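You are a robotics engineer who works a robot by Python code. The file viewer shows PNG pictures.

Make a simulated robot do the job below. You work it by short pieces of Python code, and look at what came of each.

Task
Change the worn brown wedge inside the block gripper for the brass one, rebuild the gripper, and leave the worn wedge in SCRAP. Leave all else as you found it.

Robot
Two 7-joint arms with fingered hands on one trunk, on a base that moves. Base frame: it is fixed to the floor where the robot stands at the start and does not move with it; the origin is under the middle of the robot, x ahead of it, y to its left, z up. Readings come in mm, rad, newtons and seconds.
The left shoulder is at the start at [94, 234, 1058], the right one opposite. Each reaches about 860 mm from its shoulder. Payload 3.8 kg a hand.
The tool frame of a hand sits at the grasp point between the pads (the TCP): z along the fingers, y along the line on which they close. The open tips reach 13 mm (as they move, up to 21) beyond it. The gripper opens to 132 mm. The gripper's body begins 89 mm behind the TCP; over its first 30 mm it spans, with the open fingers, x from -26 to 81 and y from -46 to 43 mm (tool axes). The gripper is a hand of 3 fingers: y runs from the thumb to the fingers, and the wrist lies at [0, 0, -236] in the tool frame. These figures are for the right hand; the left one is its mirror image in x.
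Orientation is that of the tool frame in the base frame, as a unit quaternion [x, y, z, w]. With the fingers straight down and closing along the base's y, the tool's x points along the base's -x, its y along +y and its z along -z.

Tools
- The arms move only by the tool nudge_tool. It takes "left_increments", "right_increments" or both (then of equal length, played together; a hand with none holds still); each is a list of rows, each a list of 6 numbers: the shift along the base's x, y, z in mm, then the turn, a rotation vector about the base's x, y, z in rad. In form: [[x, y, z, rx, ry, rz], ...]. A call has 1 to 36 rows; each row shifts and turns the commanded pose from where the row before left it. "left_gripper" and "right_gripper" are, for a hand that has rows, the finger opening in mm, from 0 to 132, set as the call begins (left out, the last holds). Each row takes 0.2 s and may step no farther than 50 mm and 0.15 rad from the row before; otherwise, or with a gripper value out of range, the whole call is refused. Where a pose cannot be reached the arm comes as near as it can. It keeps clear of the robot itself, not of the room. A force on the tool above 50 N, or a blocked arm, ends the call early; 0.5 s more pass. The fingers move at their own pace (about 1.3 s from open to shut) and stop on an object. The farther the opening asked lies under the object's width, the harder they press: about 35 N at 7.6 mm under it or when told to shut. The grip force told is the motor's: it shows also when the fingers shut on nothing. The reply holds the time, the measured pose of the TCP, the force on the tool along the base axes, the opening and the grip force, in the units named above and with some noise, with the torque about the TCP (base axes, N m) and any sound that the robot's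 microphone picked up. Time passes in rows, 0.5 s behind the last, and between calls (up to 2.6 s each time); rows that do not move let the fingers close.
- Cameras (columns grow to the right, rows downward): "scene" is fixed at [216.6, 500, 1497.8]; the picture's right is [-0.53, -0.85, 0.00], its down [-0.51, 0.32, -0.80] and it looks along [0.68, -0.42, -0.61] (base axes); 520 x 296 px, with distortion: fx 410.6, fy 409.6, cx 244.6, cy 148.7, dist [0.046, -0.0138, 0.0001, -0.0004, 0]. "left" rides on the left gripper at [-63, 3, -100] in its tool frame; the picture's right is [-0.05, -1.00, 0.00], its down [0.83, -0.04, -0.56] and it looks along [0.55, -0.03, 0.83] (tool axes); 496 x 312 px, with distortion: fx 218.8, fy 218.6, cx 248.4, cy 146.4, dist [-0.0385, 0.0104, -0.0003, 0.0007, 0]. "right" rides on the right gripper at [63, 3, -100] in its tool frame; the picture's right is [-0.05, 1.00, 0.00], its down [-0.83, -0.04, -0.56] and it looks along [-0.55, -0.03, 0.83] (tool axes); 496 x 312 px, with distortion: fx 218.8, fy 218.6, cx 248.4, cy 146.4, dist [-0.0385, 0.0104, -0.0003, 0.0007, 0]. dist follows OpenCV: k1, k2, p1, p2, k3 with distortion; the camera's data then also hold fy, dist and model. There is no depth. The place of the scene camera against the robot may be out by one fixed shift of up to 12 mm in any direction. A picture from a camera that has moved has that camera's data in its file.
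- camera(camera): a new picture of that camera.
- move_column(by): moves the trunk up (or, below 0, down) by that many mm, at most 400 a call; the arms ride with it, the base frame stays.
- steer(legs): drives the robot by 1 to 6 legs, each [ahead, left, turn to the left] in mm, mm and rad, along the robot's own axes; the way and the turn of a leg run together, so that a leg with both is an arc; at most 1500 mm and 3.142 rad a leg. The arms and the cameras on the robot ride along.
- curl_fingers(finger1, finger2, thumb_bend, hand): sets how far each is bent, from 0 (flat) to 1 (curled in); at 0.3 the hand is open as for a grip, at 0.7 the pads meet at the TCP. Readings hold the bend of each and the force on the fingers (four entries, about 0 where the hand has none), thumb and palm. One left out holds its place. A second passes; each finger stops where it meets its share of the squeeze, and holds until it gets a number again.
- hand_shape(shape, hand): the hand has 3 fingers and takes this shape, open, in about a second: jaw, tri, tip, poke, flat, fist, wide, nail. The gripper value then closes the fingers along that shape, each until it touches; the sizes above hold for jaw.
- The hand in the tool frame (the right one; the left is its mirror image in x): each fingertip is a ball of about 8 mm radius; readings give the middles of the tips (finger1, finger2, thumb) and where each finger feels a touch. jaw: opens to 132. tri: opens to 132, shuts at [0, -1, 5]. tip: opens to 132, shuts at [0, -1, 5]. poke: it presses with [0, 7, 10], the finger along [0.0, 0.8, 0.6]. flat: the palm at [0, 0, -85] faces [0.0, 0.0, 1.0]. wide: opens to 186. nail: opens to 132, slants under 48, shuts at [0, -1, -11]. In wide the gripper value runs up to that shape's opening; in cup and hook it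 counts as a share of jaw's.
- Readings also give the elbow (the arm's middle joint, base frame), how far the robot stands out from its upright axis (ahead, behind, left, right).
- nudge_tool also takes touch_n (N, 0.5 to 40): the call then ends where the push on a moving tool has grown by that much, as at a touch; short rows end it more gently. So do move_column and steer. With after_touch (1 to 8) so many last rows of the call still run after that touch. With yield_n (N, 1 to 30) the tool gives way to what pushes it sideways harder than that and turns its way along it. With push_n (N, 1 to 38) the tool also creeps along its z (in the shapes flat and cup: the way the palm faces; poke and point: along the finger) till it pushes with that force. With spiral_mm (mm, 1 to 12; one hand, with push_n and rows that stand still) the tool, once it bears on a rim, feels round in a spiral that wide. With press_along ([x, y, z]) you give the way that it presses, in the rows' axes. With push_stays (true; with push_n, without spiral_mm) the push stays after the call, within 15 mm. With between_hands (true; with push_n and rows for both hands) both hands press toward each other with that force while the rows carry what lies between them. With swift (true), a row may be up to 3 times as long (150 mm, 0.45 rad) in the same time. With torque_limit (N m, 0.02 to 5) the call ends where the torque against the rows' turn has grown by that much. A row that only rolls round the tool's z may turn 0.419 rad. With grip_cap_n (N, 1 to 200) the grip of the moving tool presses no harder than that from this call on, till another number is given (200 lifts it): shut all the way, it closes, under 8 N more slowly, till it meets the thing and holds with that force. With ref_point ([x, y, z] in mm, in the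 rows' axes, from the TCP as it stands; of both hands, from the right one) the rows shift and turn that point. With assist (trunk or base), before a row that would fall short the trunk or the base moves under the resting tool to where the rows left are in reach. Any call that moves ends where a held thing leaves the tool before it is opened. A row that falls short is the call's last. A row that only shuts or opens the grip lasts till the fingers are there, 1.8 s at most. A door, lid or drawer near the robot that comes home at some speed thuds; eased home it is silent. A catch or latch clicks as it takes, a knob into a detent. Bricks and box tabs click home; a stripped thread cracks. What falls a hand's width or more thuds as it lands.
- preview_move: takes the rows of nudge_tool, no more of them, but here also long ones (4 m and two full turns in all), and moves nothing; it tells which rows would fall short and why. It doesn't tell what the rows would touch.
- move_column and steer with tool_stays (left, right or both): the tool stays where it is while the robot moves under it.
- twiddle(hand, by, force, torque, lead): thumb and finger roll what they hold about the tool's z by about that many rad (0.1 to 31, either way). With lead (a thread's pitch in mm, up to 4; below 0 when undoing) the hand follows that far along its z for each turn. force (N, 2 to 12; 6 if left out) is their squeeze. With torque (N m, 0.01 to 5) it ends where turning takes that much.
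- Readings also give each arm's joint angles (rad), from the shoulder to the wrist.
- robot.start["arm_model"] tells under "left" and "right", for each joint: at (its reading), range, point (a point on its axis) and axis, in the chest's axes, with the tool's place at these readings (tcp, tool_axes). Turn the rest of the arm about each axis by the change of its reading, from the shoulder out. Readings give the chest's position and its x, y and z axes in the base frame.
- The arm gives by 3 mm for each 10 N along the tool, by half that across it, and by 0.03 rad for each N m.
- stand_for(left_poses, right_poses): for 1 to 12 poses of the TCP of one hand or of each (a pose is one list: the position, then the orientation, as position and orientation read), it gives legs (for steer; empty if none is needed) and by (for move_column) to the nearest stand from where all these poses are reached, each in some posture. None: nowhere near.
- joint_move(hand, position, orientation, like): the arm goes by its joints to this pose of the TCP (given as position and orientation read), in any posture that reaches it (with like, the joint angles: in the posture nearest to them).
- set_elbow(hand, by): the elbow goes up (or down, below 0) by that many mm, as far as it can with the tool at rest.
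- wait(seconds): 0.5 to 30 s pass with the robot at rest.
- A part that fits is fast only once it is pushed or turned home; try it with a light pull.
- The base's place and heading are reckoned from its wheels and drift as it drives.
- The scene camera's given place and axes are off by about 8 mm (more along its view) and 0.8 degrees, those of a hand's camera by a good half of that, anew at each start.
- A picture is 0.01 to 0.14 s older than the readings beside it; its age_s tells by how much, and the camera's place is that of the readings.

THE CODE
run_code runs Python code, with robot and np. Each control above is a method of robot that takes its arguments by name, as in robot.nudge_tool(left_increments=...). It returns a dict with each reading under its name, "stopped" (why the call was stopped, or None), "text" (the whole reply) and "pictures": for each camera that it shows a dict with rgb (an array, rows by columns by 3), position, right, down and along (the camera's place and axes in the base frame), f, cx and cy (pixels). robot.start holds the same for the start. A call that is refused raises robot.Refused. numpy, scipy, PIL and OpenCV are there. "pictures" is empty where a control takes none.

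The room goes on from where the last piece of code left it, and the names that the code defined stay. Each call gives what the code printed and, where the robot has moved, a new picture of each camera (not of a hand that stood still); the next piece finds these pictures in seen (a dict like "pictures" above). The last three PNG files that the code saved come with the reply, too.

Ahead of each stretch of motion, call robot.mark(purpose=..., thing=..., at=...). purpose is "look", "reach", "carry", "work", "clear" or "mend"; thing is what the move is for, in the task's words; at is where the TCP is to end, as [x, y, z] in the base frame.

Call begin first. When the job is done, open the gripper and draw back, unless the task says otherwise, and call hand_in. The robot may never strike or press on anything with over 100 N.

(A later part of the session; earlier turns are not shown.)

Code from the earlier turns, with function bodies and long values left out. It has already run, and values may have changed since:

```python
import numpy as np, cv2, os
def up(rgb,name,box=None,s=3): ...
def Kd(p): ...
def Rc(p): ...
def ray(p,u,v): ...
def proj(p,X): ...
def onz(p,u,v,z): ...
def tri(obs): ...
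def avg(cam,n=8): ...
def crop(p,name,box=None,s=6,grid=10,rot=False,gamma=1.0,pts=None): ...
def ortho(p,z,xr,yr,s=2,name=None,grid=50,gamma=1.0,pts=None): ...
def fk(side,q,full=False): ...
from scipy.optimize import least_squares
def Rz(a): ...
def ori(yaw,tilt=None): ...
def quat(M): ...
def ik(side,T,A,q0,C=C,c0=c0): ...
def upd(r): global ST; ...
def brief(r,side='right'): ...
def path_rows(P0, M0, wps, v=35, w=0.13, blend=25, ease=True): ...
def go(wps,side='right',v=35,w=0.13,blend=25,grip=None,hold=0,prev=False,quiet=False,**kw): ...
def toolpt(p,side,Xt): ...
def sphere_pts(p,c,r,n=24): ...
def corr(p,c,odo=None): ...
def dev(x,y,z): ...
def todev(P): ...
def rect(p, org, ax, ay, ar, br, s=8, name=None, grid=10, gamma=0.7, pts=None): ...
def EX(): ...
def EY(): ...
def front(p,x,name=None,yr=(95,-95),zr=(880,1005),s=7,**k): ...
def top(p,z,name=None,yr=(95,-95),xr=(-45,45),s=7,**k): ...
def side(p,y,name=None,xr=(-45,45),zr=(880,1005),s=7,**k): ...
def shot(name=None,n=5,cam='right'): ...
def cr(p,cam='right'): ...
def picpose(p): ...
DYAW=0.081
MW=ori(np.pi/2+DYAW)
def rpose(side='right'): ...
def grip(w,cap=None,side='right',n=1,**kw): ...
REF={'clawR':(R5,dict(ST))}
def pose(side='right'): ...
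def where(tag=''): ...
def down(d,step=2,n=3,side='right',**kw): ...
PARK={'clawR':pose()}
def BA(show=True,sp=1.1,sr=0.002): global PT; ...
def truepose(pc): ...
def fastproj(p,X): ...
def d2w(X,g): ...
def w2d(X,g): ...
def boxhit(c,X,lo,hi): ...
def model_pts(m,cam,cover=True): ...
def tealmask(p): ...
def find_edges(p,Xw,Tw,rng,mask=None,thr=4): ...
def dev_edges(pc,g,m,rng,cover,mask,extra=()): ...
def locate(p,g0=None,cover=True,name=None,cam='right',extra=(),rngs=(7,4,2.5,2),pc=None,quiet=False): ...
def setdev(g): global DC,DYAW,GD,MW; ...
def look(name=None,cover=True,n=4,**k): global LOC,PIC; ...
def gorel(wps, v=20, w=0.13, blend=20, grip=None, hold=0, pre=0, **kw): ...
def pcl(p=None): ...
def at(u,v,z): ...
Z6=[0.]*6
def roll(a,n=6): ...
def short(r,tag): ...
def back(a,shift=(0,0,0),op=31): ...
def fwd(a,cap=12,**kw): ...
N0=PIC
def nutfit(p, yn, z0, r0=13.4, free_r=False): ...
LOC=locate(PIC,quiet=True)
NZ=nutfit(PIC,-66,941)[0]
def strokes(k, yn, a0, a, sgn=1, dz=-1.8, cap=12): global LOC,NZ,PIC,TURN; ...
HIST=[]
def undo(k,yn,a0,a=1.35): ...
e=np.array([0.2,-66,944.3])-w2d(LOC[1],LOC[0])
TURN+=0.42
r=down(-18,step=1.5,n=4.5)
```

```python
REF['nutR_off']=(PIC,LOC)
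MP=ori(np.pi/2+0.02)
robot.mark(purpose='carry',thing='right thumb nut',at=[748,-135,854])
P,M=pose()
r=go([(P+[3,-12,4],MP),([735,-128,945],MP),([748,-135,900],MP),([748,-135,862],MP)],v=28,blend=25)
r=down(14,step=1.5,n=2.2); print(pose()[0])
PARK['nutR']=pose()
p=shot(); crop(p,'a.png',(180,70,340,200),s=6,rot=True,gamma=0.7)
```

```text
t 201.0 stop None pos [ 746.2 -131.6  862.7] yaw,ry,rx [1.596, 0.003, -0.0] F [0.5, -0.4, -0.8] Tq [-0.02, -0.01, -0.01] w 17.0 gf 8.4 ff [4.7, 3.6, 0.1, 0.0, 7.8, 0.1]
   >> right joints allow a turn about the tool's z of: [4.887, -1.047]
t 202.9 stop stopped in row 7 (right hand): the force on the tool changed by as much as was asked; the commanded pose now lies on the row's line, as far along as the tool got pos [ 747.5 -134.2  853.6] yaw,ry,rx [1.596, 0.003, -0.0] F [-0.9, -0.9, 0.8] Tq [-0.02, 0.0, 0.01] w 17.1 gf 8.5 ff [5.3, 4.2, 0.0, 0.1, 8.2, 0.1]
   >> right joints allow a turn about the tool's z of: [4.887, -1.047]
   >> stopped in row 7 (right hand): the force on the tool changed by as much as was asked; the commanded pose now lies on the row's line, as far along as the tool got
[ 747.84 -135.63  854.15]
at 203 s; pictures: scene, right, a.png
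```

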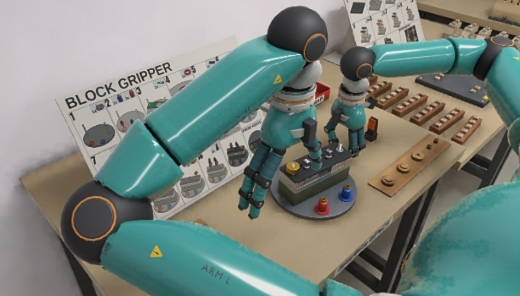

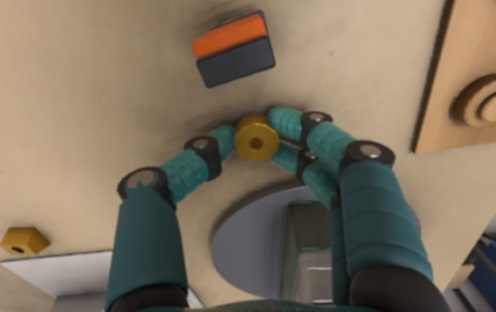

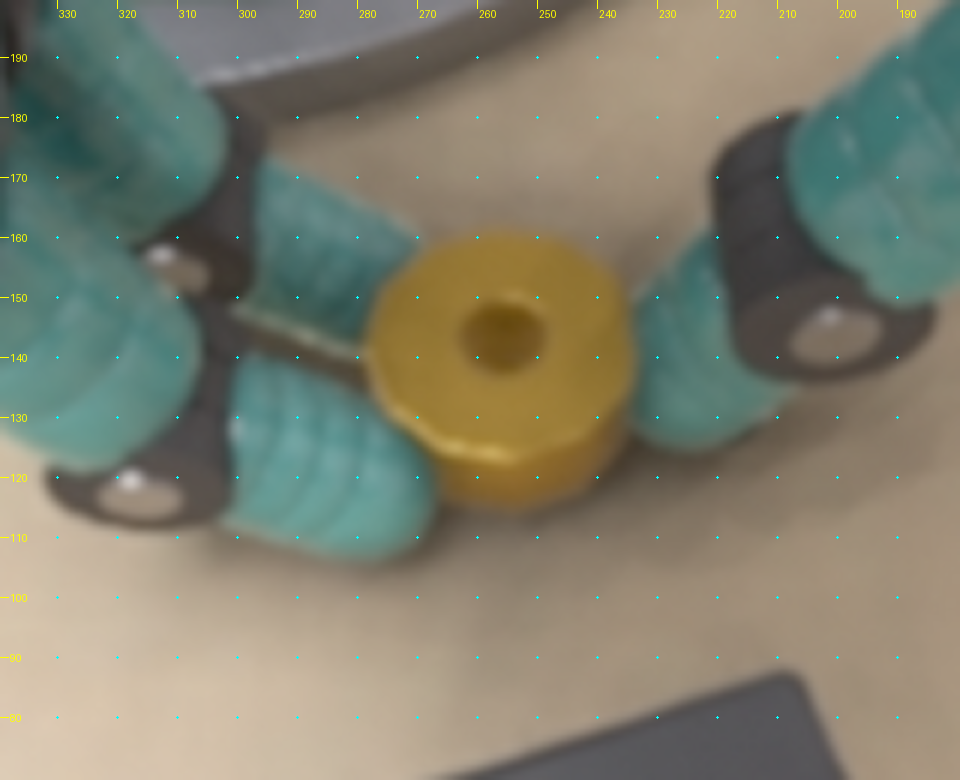

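```python
robot.mark(purpose='clear',thing='right thumb nut',at=[748,-135,900])
r=grip(36)
REF['nutR_open']=shot()
robot.mark(purpose='reach',thing='left thumb nut',at=list(dev(0,66,939)))
ML=ori(np.pi/2+DYAW-0.88)
r=go([([748,-135,905],MP),([730,-115,970],MP),(dev(0,40,972),ML),(dev(0,66,962),ML)],v=35,blend=30,hold=1)
look('a.png'); print(nutfit(PIC,66,941))
crop(PIC,'b.png',(190,60,330,190),s=7,rot=True,gamma=0.7)
crop(REF['nutR_open'],'c.png',(180,70,340,200),s=5,rot=True,gamma=0.7)
```

```text
t 204.4 stop None pos [ 747.5 -134.2  853.8] yaw,ry,rx [1.596, 0.003, -0.0] F [0.5, 0.4, 0.9] Tq [0.0, 0.02, 0.0] w 36.6 gf 0.1 ff [0.4, 0.3, 0.1, 0.1, 0.1, 0.0]
   >> right joints allow a turn about the tool's z of: [4.887, -1.047]
   tips [[11.4, 26.2, 4.3], [-12.1, 27.1, 4.7], [-0.4, -27.0, 3.8]]
t 207.7 stop None pos [694.5  65.3 962. ] yaw,ry,rx [0.709, -0.003, -0.003] F [0.1, -0.6, 0.6] Tq [-0.01, 0.01, 0.02] w 36.0 gf 0.0 ff [0.0, 0.0, 0.1, 0.0, 0.1, 0.0]
   >> right joints allow a turn about the tool's z of: [4.014, -2.269]
device [695.377, -1.803, 0.336, 0.016] n [33, 28, 1, 0] med res 0.11 | TCP in device [  2.11  66.93 960.84] rot [0.001, -0.0, -0.879]
[940.23  13.4 ]
at 208 s; pictures: scene, right, a.png, b.png, c.png
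```

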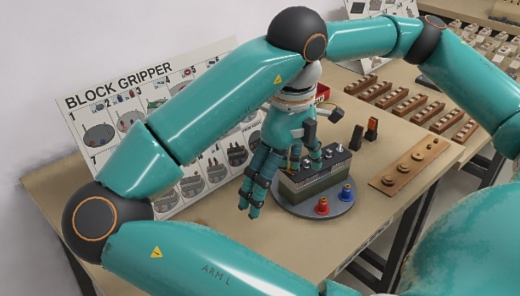

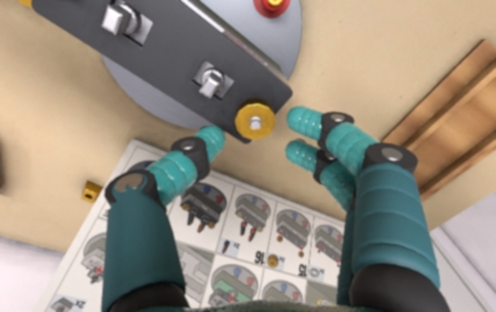

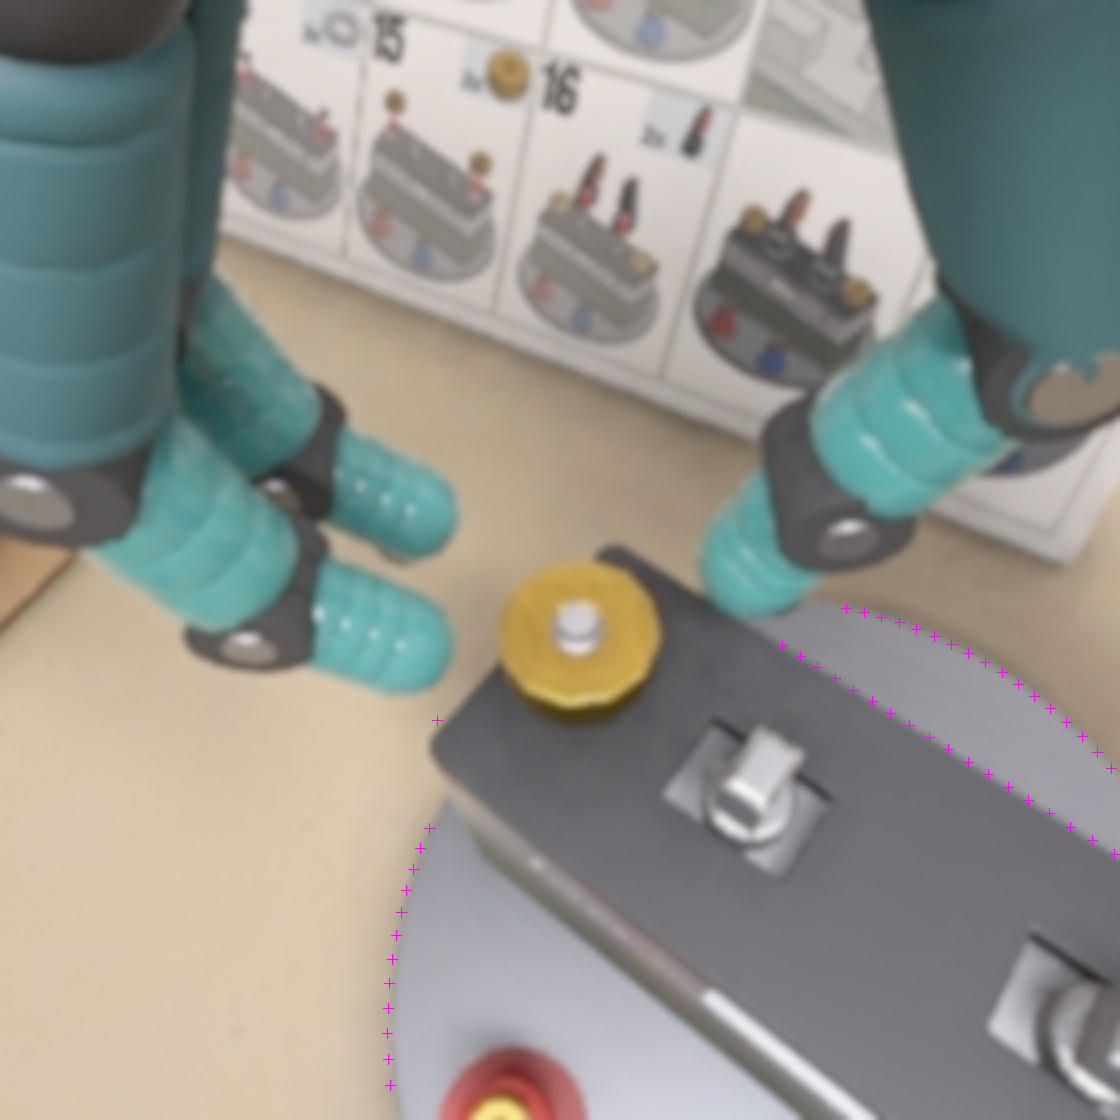

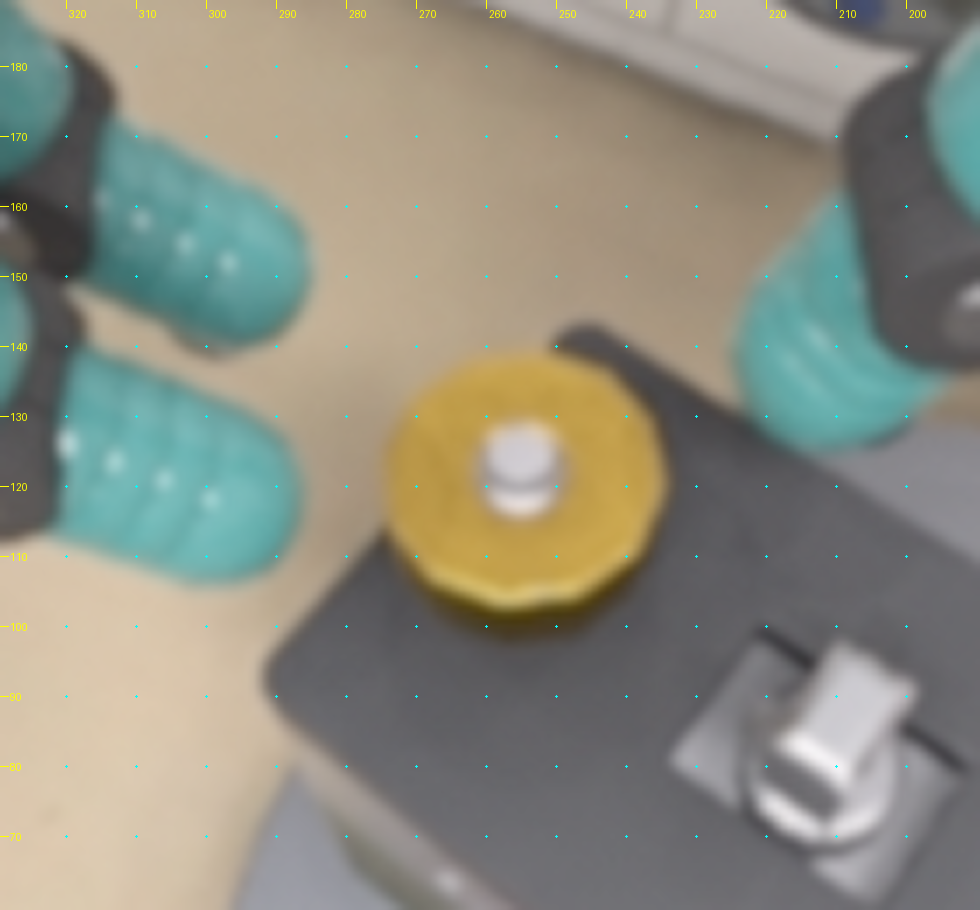

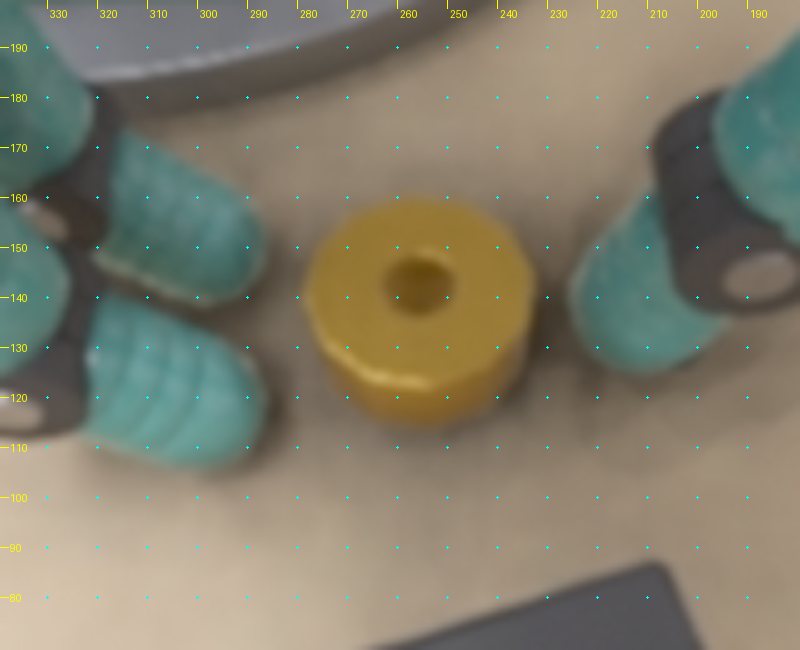

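```python
print('stud',at(255,124.3,943.5))
robot.mark(purpose='work',thing='left thumb nut',at=list(dev(0,66,962)))
r=gorel([((0.3,66,939),-0.88)],v=8,hold=1)
look(); print(nutfit(PIC,66,941)); N0=PIC; REF['nutL_tight']=(PIC,LOC)
crop(PIC,'a.png',(190,60,330,190),s=7,rot=True,gamma=0.7)
e=np.array([0,66,939])-w2d(LOC[1],LOC[0]); print(e)
if np.abs(e).max()<1.3:
    r=grip(0,cap=20)
    r=upd(robot.nudge_tool(right_increments=[[0,0,0,0,0,0.05]]*4+[[0,0,0,0,0,0.14]]*8,torque_limit=0.4)); brief(r); print(r['right_fingertips'])
    look('b.png')
```

```text
stud [  0.39  65.84 943.5 ]
t 208.9 stop None pos [692.1  62.7 940.8] yaw,ry,rx [0.707, -0.002, 0.001] F [-0.3, -0.8, -0.6] Tq [0.0, 0.03, 0.01] w 36.0 gf 0.0 ff [0.0, 0.1, 0.0, 0.0, 0.0, 0.0]
   >> right joints allow a turn about the tool's z of: [4.014, -2.269]
device [694.74, -3.009, 2.674, 0.018] n [32, 26, 0, 0] med res 0.10 | TCP in device [ -0.1   66.31 939.89] rot [-0.003, -0.0, -0.882]
[940.74  13.4 ]
[ 0.1  -0.31 -0.89]
t 210.2 stop None pos [692.   62.6 941. ] yaw,ry,rx [0.707, -0.001, -0.002] F [-0.1, -0.7, 0.2] Tq [-0.02, 0.0, -0.03] w 19.4 gf 14.4 ff [1.8, 1.7, 0.0, 0.0, 3.6, 0.0]
   >> right joints allow a turn about the tool's z of: [4.014, -2.269]
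   tips [[11.9, 14.6, 5.1], [-12.0, 16.2, 4.9], [-0.5, -21.4, 3.7]]
t 213.1 stop None pos [691.4  63.4 940. ] yaw,ry,rx [2.027, -0.005, 0.004] F [1.1, -1.9, 2.2] Tq [0.01, 0.05, 0.0] w 18.3 gf 20.3 ff [9.2, 9.9, 0.0, 0.0, 18.8, 0.1]
   >> right joints allow a turn about the tool's z of: [5.061, -1.047]
[[12.4, 13.3, 4.3], [-12.4, 15.4, 4.9], [-1.0, -18.5, 4.1]]
device [695.078, -2.579, 1.914, 0.019] n [28, 18, 0, 0] med res 0.15 | TCP in device [  0.29  64.95 939.85] rot [0.004, -0.006, 0.437]
at 213 s; pictures: scene, right, a.png, b.png
```

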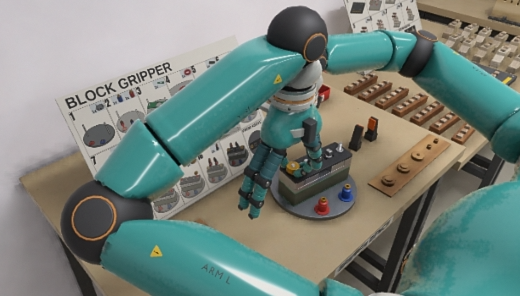

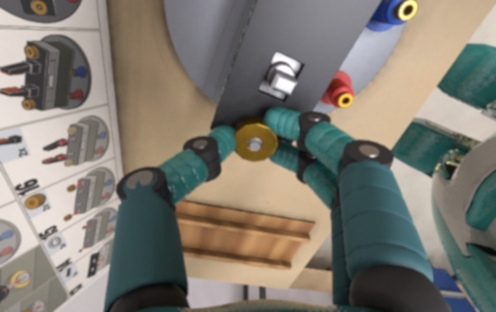

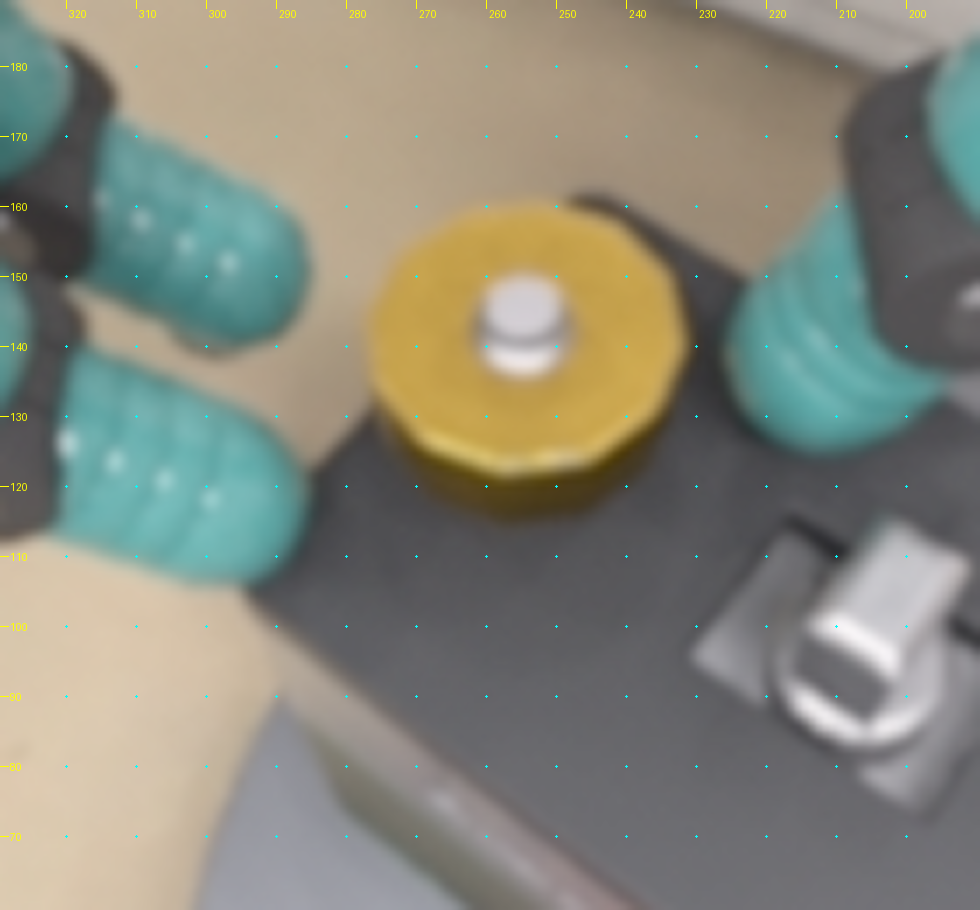

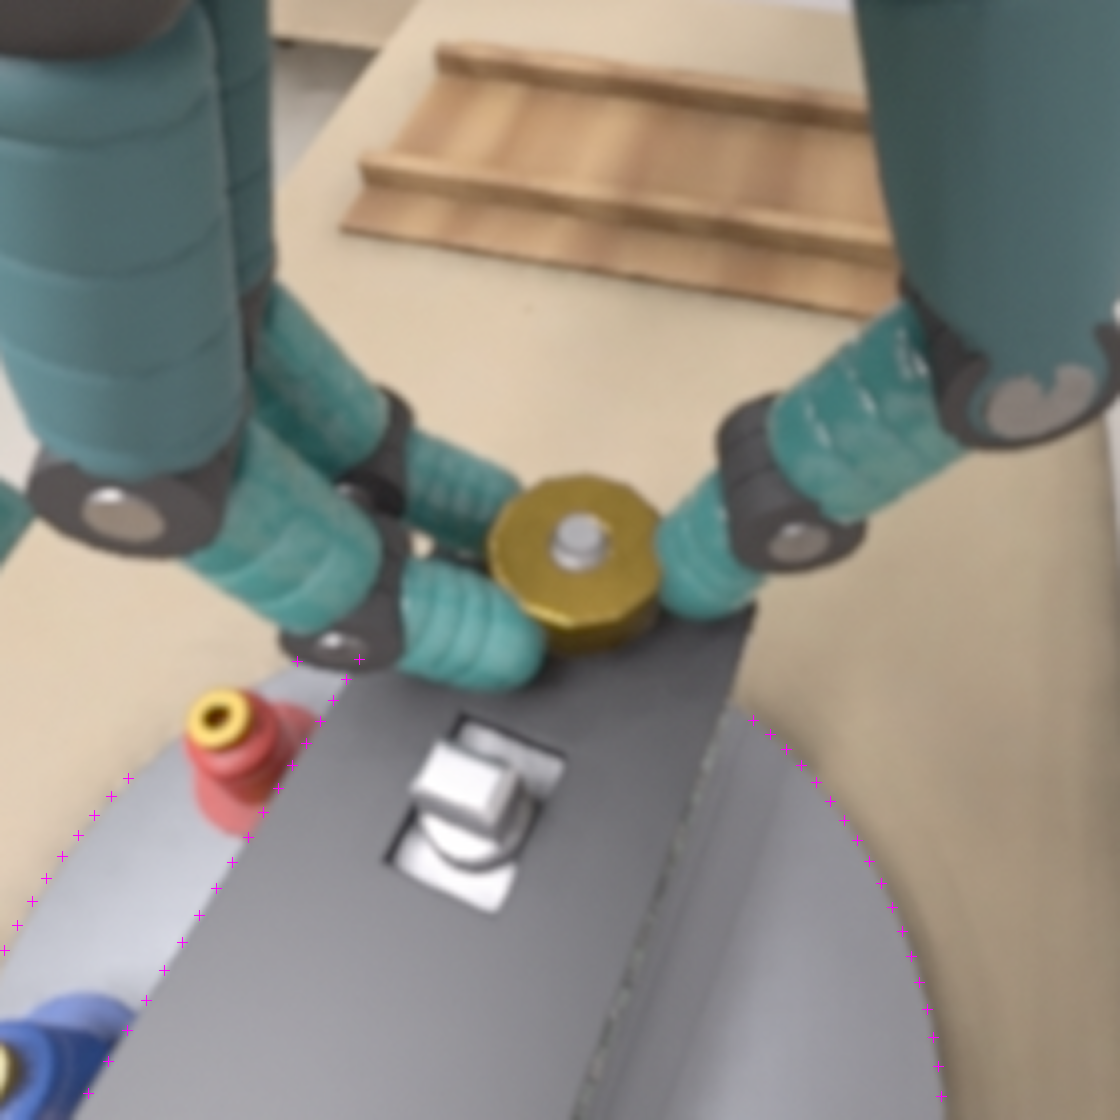

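```python
TURN=1.32; NZ=940.9
r=back(-1.32,(0,0,-0.3)); look(); NZ=nutfit(PIC,66,NZ)[0]; print(NZ)
for i in range(18):
    if not strokes(1,66,-0.88,1.4): break
crop(PIC,'b.png',(190,60,330,190),s=7,rot=True,gamma=0.7)
```

```text
device [695.572, -3.074, 1.412, 0.016] n [31, 27, 0, 0] med res 0.12 | TCP in device [ -0.    66.73 938.98] rot [-0.005, -0.007, -0.882]
940.9250365336021
turns 0.43 nutz 941.01 tcp [ -0.61  65.35 938.69] dev [694.698, -2.922, 1.586, 0.018] F [0.7, -1.0, -0.2] Tz -0.03 w 18.8
turns 0.66 nutz 941.20 tcp [  0.31  65.35 939.25] dev [695.53, -2.213, 2.067, 0.017] F [1.5, -2.0, -0.5] Tz -0.02 w 18.7
turns 0.88 nutz 941.51 tcp [  0.28  66.   939.67] dev [695.509, -2.298, 2.115, 0.018] F [-1.5, 2.3, -0.6] Tz -0.02 w 18.1
turns 1.10 nutz 941.70 tcp [  0.23  67.16 940.36] dev [695.726, -3.129, 0.235, 0.015] F [1.4, -1.9, -0.6] Tz -0.04 w 18.2
turns 1.32 nutz 941.79 tcp [ -0.56  65.68 940.4 ] dev [696.544, -3.598, 1.738, 0.015] F [-1.8, -2.9, -1.5] Tz -0.06 w 18.5
turns 1.55 nutz 942.26 tcp [  0.46  65.24 941.22] dev [696.116, -2.509, 1.288, 0.016] F [-2.4, 1.0, -0.1] Tz -0.04 w 18.4
turns 1.77 nutz 942.50 tcp [  1.26  66.99 940.88] dev [696.497, -2.755, 1.318, 0.014] F [1.4, 2.4, -0.2] Tz -0.08 w 19.2
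turns 1.99 nutz 942.74 tcp [  0.12  65.18 941.11] dev [695.135, -2.437, 2.257, 0.016] F [0.1, 0.6, 0.3] Tz -0.08 w 18.7
turns 2.22 nutz 943.02 tcp [ -0.76  65.98 941.54] dev [694.176, -3.428, 1.857, 0.017] F [2.3, 0.0, 0.9] Tz -0.03 w 17.5
turns 2.44 nutz 943.11 tcp [ -0.65  65.85 942.83] dev [694.625, -4.158, 1.293, 0.016] F [1.4, -0.9, -0.3] Tz -0.04 w 20.0
turns 2.66 nutz 943.25 tcp [  0.02  66.09 941.78] dev [695.323, -3.433, 0.62, 0.014] F [-0.2, 0.7, 0.0] Tz -0.02 w 20.3
turns 2.88 nutz 943.57 tcp [  0.02  65.61 942.3 ] dev [695.85, -3.109, 1.495, 0.016] F [-0.7, 0.4, -0.2] Tz 0.0 w 17.2
turns 3.11 nutz 943.80 tcp [  0.69  65.66 942.46] dev [696.303, -2.694, 1.597, 0.014] F [2.9, -1.9, -0.3] Tz -0.06 w 19.2
turns 3.33 nutz 944.10 tcp [  0.23  65.69 943.2 ] dev [694.63, -1.859, 0.571, 0.016] F [1.0, 2.8, 0.4] Tz -0.05 w 16.6
turns 3.55 nutz 944.37 tcp [ -0.33  65.44 943.19] dev [696.281, -3.695, 0.895, 0.017] F [2.3, -0.6, -0.2] Tz -0.03 w 16.8
turns 3.78 nutz 944.61 tcp [ -0.07  66.27 944.28] dev [695.442, -3.099, 0.724, 0.017] F [3.4, -1.2, -0.4] Tz -0.04 w 17.2
turns 4.00 nutz 944.91 tcp [  0.15  67.29 943.67] dev [695.203, -1.643, 1.525, 0.019] F [1.2, -2.6, 1.6] Tz 0.0 w 19.0
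turns 4.22 nutz 945.20 tcp [  0.28  65.39 943.81] dev [695.417, -4.437, 1.779, 0.015] F [-2.8, 1.4, -1.2] Tz -0.01 w 19.0
at 309 s; pictures: scene, right, b.png
```

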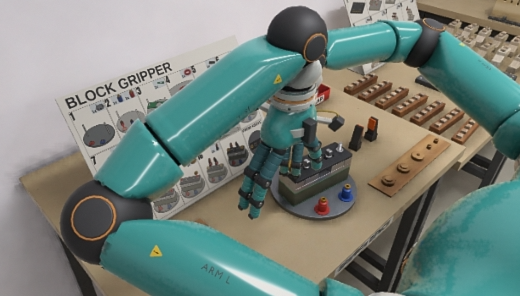

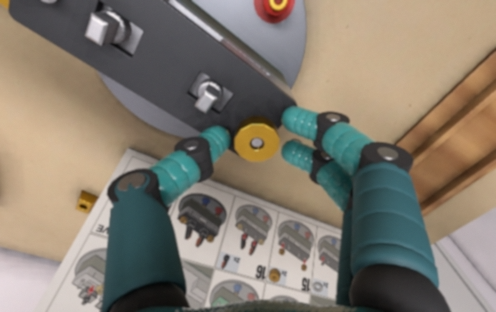

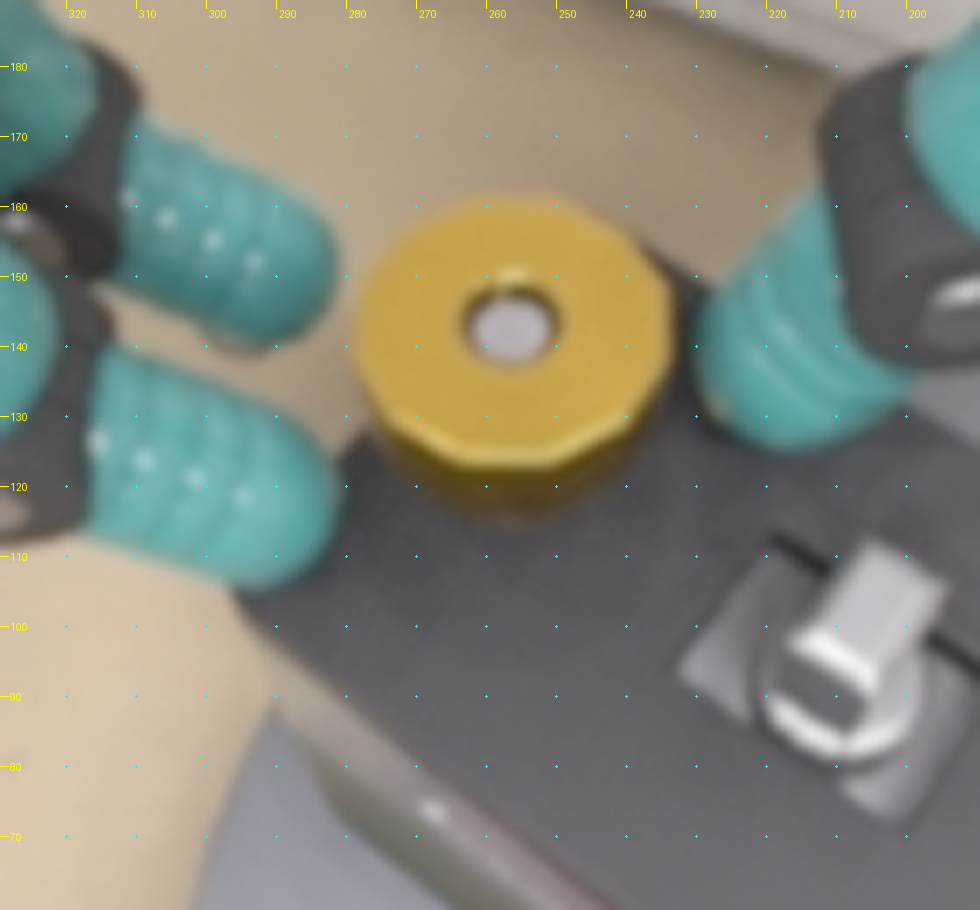

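```python
strokes(2,66,-0.88,1.4)
r=fwd(0.88); short(r,'fwd'); TURN+=0.88
look(); REF['nutL_on']=(PIC,LOC)
r=down(-18,step=1.5,n=4.5)
look(); REF['nutL_off']=(PIC,LOC)
crop(PIC,'b.png',(180,70,340,200),s=6,rot=True,gamma=0.7)
```

```text
turns 4.44 nutz 945.27 tcp [  0.72  66.61 943.65] dev [695.988, -2.596, 2.006, 0.016] F [2.2, -1.8, 0.1] Tz -0.02 w 19.5
turns 4.67 nutz 945.70 tcp [  0.34  65.77 943.89] dev [695.403, -3.75, 2.149, 0.013] F [-0.5, -1.6, 1.7] Tz 0.02 w 19.9
fwd t 322.0 None F [1.2, 0.6, -0.3] Tz 0.0 w 19.4 ff [4.5, 5.9, 10.4] [] tipsy [16.2, 15.4, -17.8]
device [696.824, -3.45, 1.457, 0.024] n [32, 32, 0, 0] med res 0.16 | TCP in device [  1.22  65.66 943.57] rot [0.002, -0.009, -0.005]
t 324.7 stop None pos [691.4  63.4 962.8] yaw,ry,rx [1.588, -0.008, 0.003] F [0.0, 0.0, 0.0] Tq [-0.02, 0.01, 0.01] w 17.9 gf 8.3 ff [3.7, 3.9, 0.0, 0.0, 6.6, 0.0]
   >> right joints allow a turn about the tool's z of: [4.887, -1.396]
device [695.11, -2.01, 0.951, 0.021] n [33, 35, 0, 0] med res 0.10 | TCP in device [ -0.54  65.84 961.91] rot [0.001, -0.008, -0.007]
at 325 s; pictures: scene, right, b.png
```

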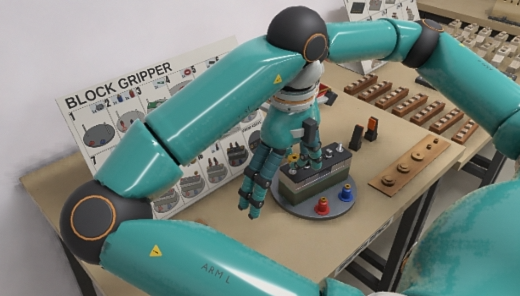

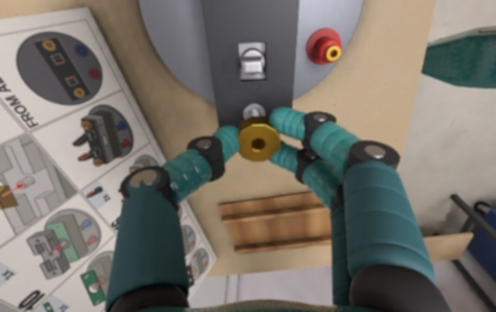

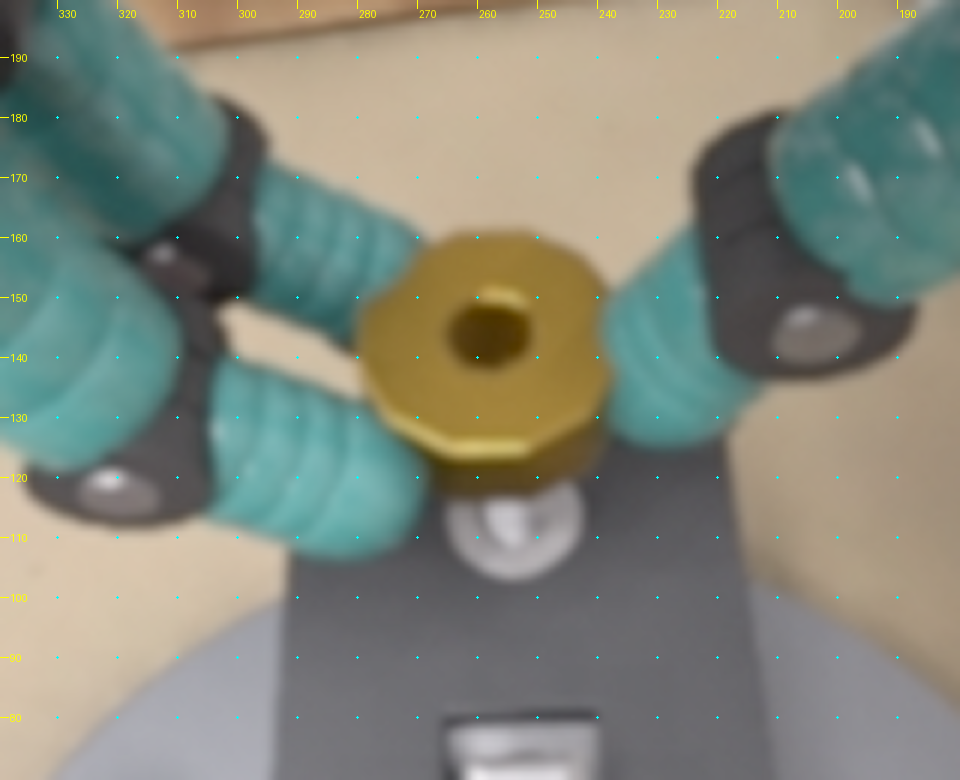

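```python
robot.mark(purpose='carry',thing='left thumb nut',at=[815,-130,854])
P,M=pose()
r=go([(P+[4,-8,7],MP),([790,-100,950],MP),([815,-130,895],MP),([815,-130,862],MP)],v=32,blend=25)
r=down(14,step=1.5,n=2.2); print(pose()[0])
PARK['nutL']=pose()
if r['stopped']:
    robot.mark(purpose='clear',thing='left thumb nut',at=[815,-130,900])
    r=grip(36); REF['nutL_open']=shot()
    robot.mark(purpose='reach',thing='right washer',at=list(dev(0,-66,925)))
    r=go([([815,-130,900],MP),([770,-105,965],MP),(dev(0,-66,972),MW)],v=35,blend=30)
    r=upd(robot.hand_shape(shape='nail',hand='right')); brief(r); print(r['right_fingertips'],r['right_bend'])
    look()
    top(pcl(),924.5,'a.png',gamma=0.6)
    crop(PIC,'b.png',(200,60,320,260),s=6,rot=True,gamma=0.7)
```

```text
t 327.3 stop None pos [ 816.1 -131.2  862.7] yaw,ry,rx [1.589, 0.004, -0.001] F [0.0, 0.1, -0.1] Tq [0.01, 0.0, 0.0] w 17.2 gf 8.2 ff [3.3, 3.7, 0.1, 0.0, 6.1, 0.0]
   >> right joints allow a turn about the tool's z of: [5.061, -0.873]
t 329.6 stop stopped in row 9 (right hand): the force on the tool changed by as much as was asked; the commanded pose now lies on the row's line, as far along as the tool got pos [ 814.7 -129.7  854.3] yaw,ry,rx [1.589, 0.001, 0.001] F [-0.4, 0.5, 0.1] Tq [0.03, 0.01, 0.02] w 16.9 gf 9.7 ff [3.8, 4.3, 0.0, 0.0, 7.9, 0.0]
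   >> right joints allow a turn about the tool's z of: [5.061, -0.873]
   >> stopped in row 9 (right hand): the force on the tool changed by as much as was asked; the commanded pose now lies on the row's line, as far along as the tool got
[ 815.87 -130.05  854.72]
t 331.1 stop None pos [ 814.1 -130.3  853.4] yaw,ry,rx [1.588, 0.001, 0.001] F [-0.9, 0.1, -0.2] Tq [-0.01, -0.01, -0.02] w 34.4 gf 0.1 ff [0.0, 0.1, 0.1, 0.1, 0.0, 0.0]
   >> right joints allow a turn about the tool's z of: [5.061, -0.873]
   tips [[12.2, 23.0, 4.0], [-11.8, 22.1, 4.6], [-0.4, -23.8, 3.4]]
t 333.1 stop None pos [693.8 -67.4 972.2] yaw,ry,rx [1.596, 0.003, -0.003] F [0.4, -0.2, -0.7] Tq [0.0, -0.01, 0.01] w 34.6 gf 0.0 ff [0.0, 0.1, 0.0, 0.0, 0.0, 0.1]
   >> right joints allow a turn about the tool's z of: [4.887, -1.396]
t 334.0 stop None pos [694.2 -67.5 971.9] yaw,ry,rx [1.596, 0.006, -0.003] F [-0.4, 0.6, 0.9] Tq [-0.02, 0.0, -0.02] w 130.7 gf 0.1 ff [0.0, 0.0, 0.0, 0.0, 0.0, 0.0]
[[11.3, 70.3, 6.9], [-12.2, 69.3, 6.8], [-0.1, -72.7, 5.5]] [0.32, 0.33, 0.32]
device [694.898, -2.205, 1.607, 0.017] n [51, 80, 3, 14] med res 0.14 | TCP in device [  0.39 -67.49 971.46] rot [-0.0, 0.006, 0.007]
at 334 s; pictures: scene, right, a.png, b.png
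```

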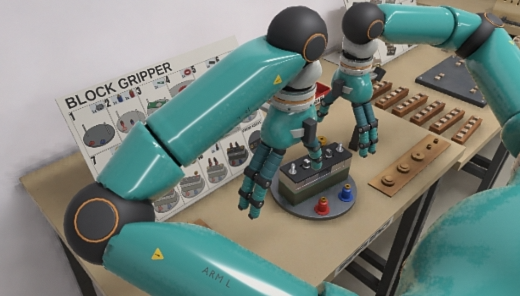

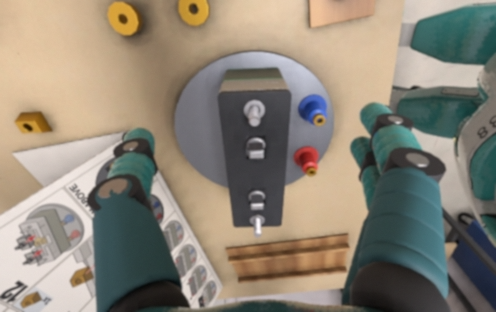

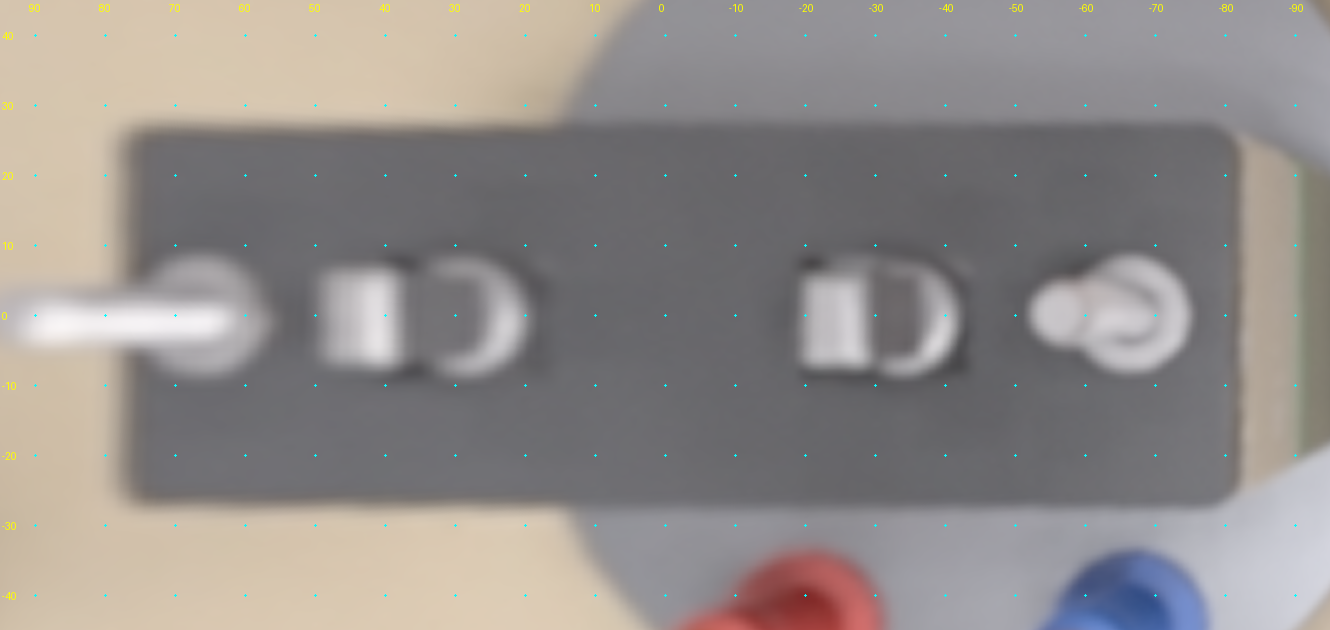

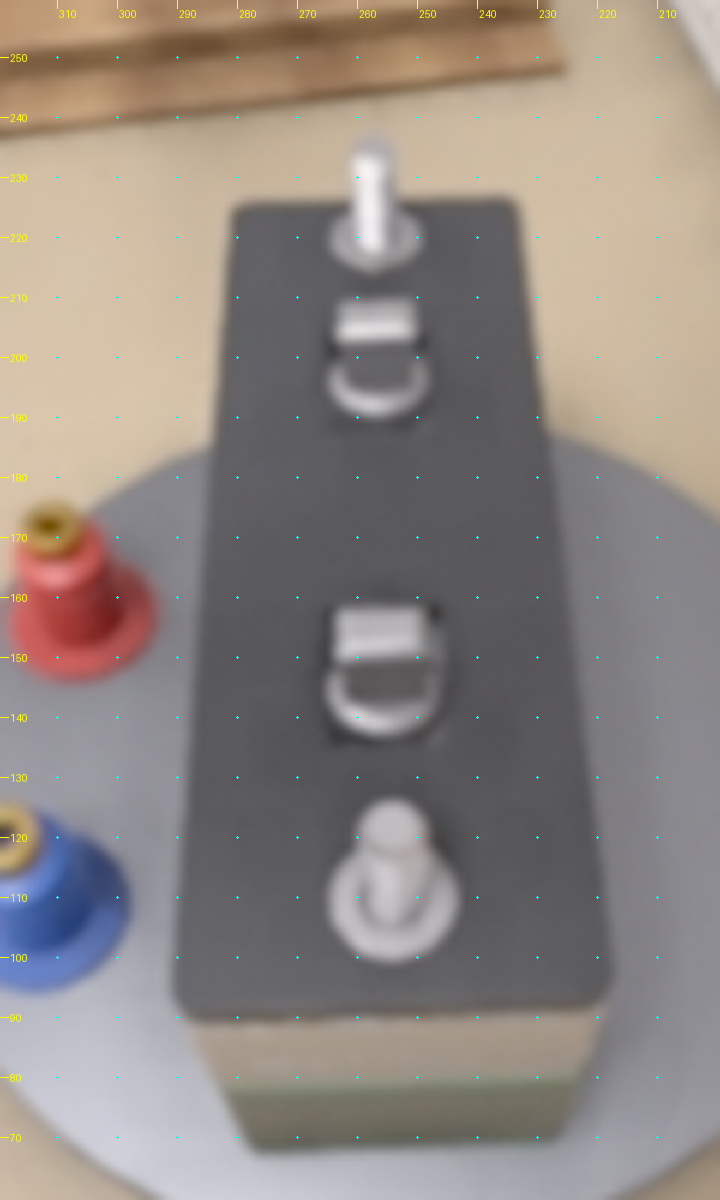

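```python
r=gorel([((0,-66,950),0)],v=5,grip=27,hold=4); print(r['right_fingertips'],r['right_bend'])
look()
crop(PIC,'a.png',(170,70,340,220),s=7,rot=True,gamma=0.7)
Sn=avg('scene',6); crop(Sn,'b.png',(290,90,390,180),s=10,gamma=0.75)
```

```text
t 336.2 stop None pos [696.2 -67.3 951.3] yaw,ry,rx [1.596, -0.004, -0.007] F [0.1, -0.7, -0.1] Tq [0.0, -0.03, -0.02] w 29.5 gf 0.0 ff [0.0, 0.1, 0.0, 0.0, 0.1, 0.0]
   >> right joints allow a turn about the tool's z of: [4.712, -1.396]
[[12.4, 22.5, -10.7], [-12.3, 22.0, -11.7], [0.0, -23.7, -12.9]] [0.67, 0.67, 0.5]
device [694.879, -2.815, 0.58, 0.019] n [29, 50, 3, 14] med res 0.12 | TCP in device [  1.61 -65.76 950.65] rot [-0.006, -0.001, 0.005]
at 336 s; pictures: scene, right, a.png, b.png
```

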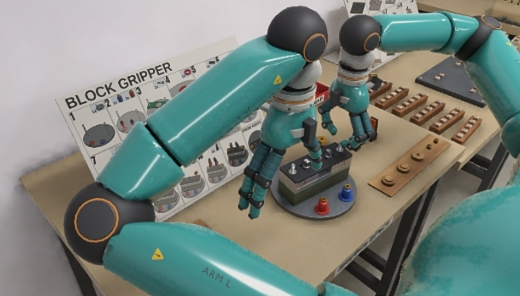

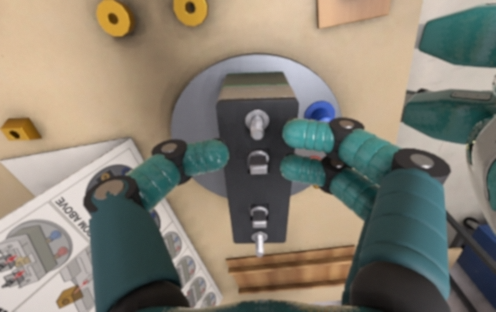

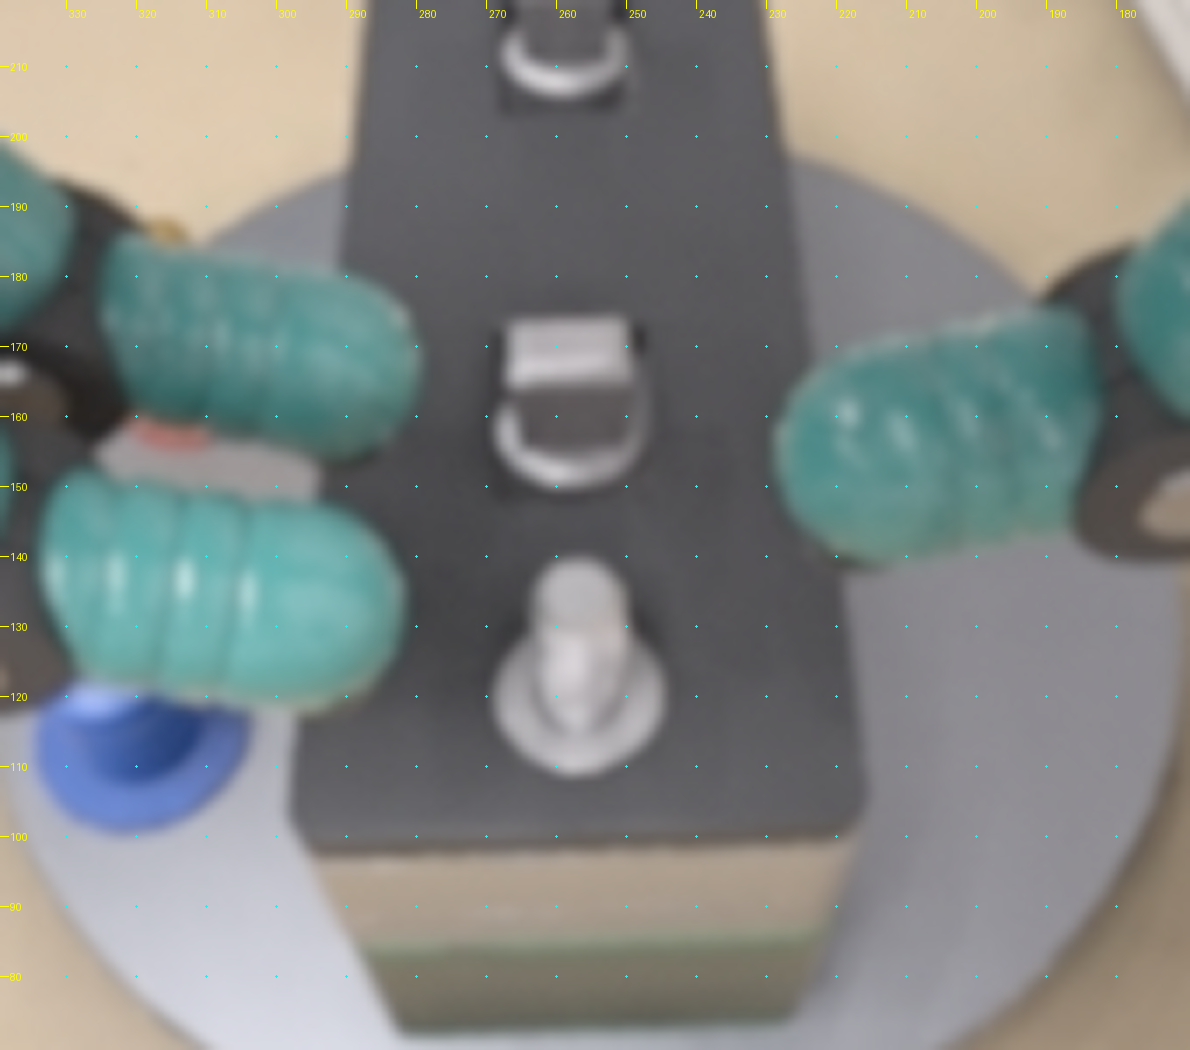

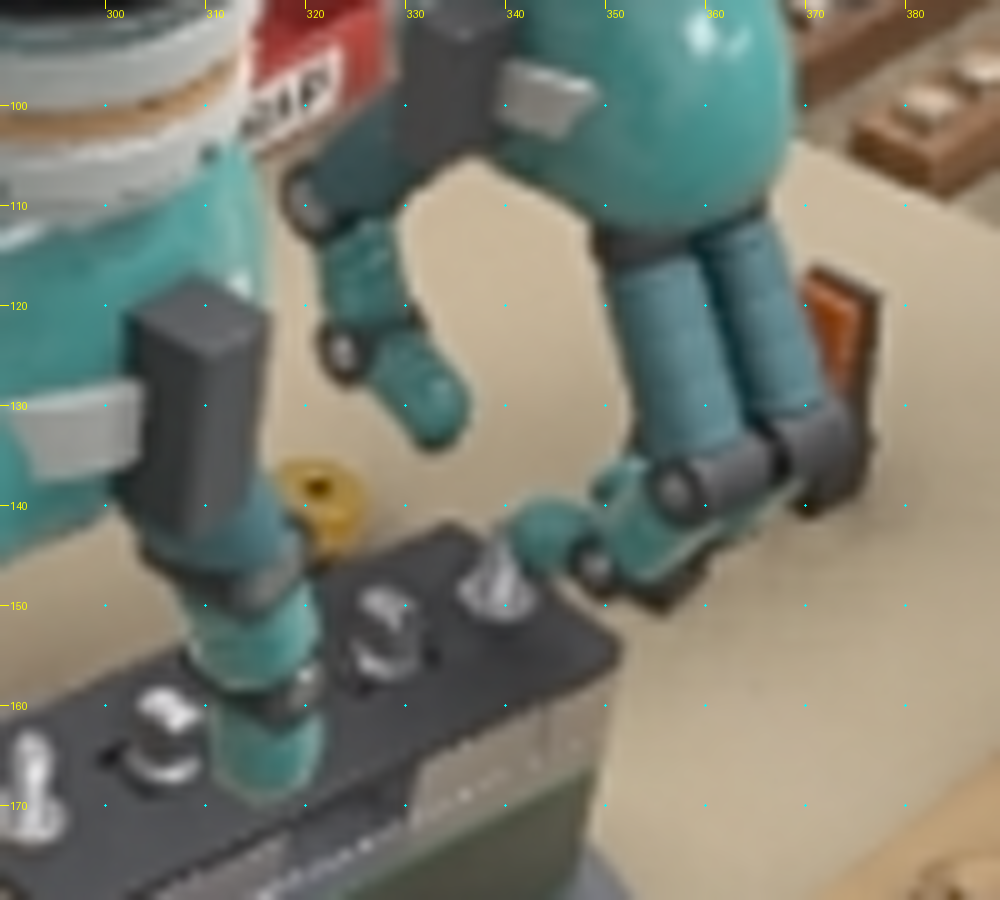

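```python
robot.mark(purpose='reach',thing='cover of the block gripper',at=list(dev(0,0,926.5)))
r=upd(robot.hand_shape(shape='jaw',hand='right')); brief(r)
look()
r=gorel([((0,-8,948),0),((0,0,940),0),((0,0,926.5),0)],v=14,grip=72,hold=1); print(r['right_fingertips'])
look('a.png'); REF['cover_pre']=(PIC,LOC)
top(pcl(),923,'b.png',gamma=0.6)
```

```text
t 337.1 stop None pos [696.2 -67.3 951.3] yaw,ry,rx [1.595, -0.003, -0.006] F [-0.1, -0.4, -0.1] Tq [0.05, -0.01, 0.02] w 124.5 gf 0.1 ff [0.1, 0.1, 0.1, 0.0, 0.0, 0.0]
device [694.841, -2.863, 0.754, 0.018] n [48, 80, 3, 14] med res 0.12 | TCP in device [  1.75 -65.71 950.48] rot [-0.006, -0.002, 0.006]
t 339.2 stop None pos [693.7  -0.1 926.3] yaw,ry,rx [1.591, -0.001, 0.004] F [-0.2, -0.8, 0.4] Tq [-0.03, 0.02, 0.04] w 72.3 gf 0.0 ff [0.0, 0.0, 0.0, 0.0, 0.1, 0.0]
   >> right joints allow a turn about the tool's z of: [4.712, -1.396]
[[12.3, 42.9, 5.1], [-12.2, 42.4, 6.0], [0.3, -45.3, 5.1]]
device [695.068, -3.374, 0.828, 0.017] n [34, 76, 2, 0] med res 0.18 | TCP in device [ -0.07   1.6  927.49] rot [0.002, 0.0, -0.001]
at 339 s; pictures: scene, right, a.png, b.png
```

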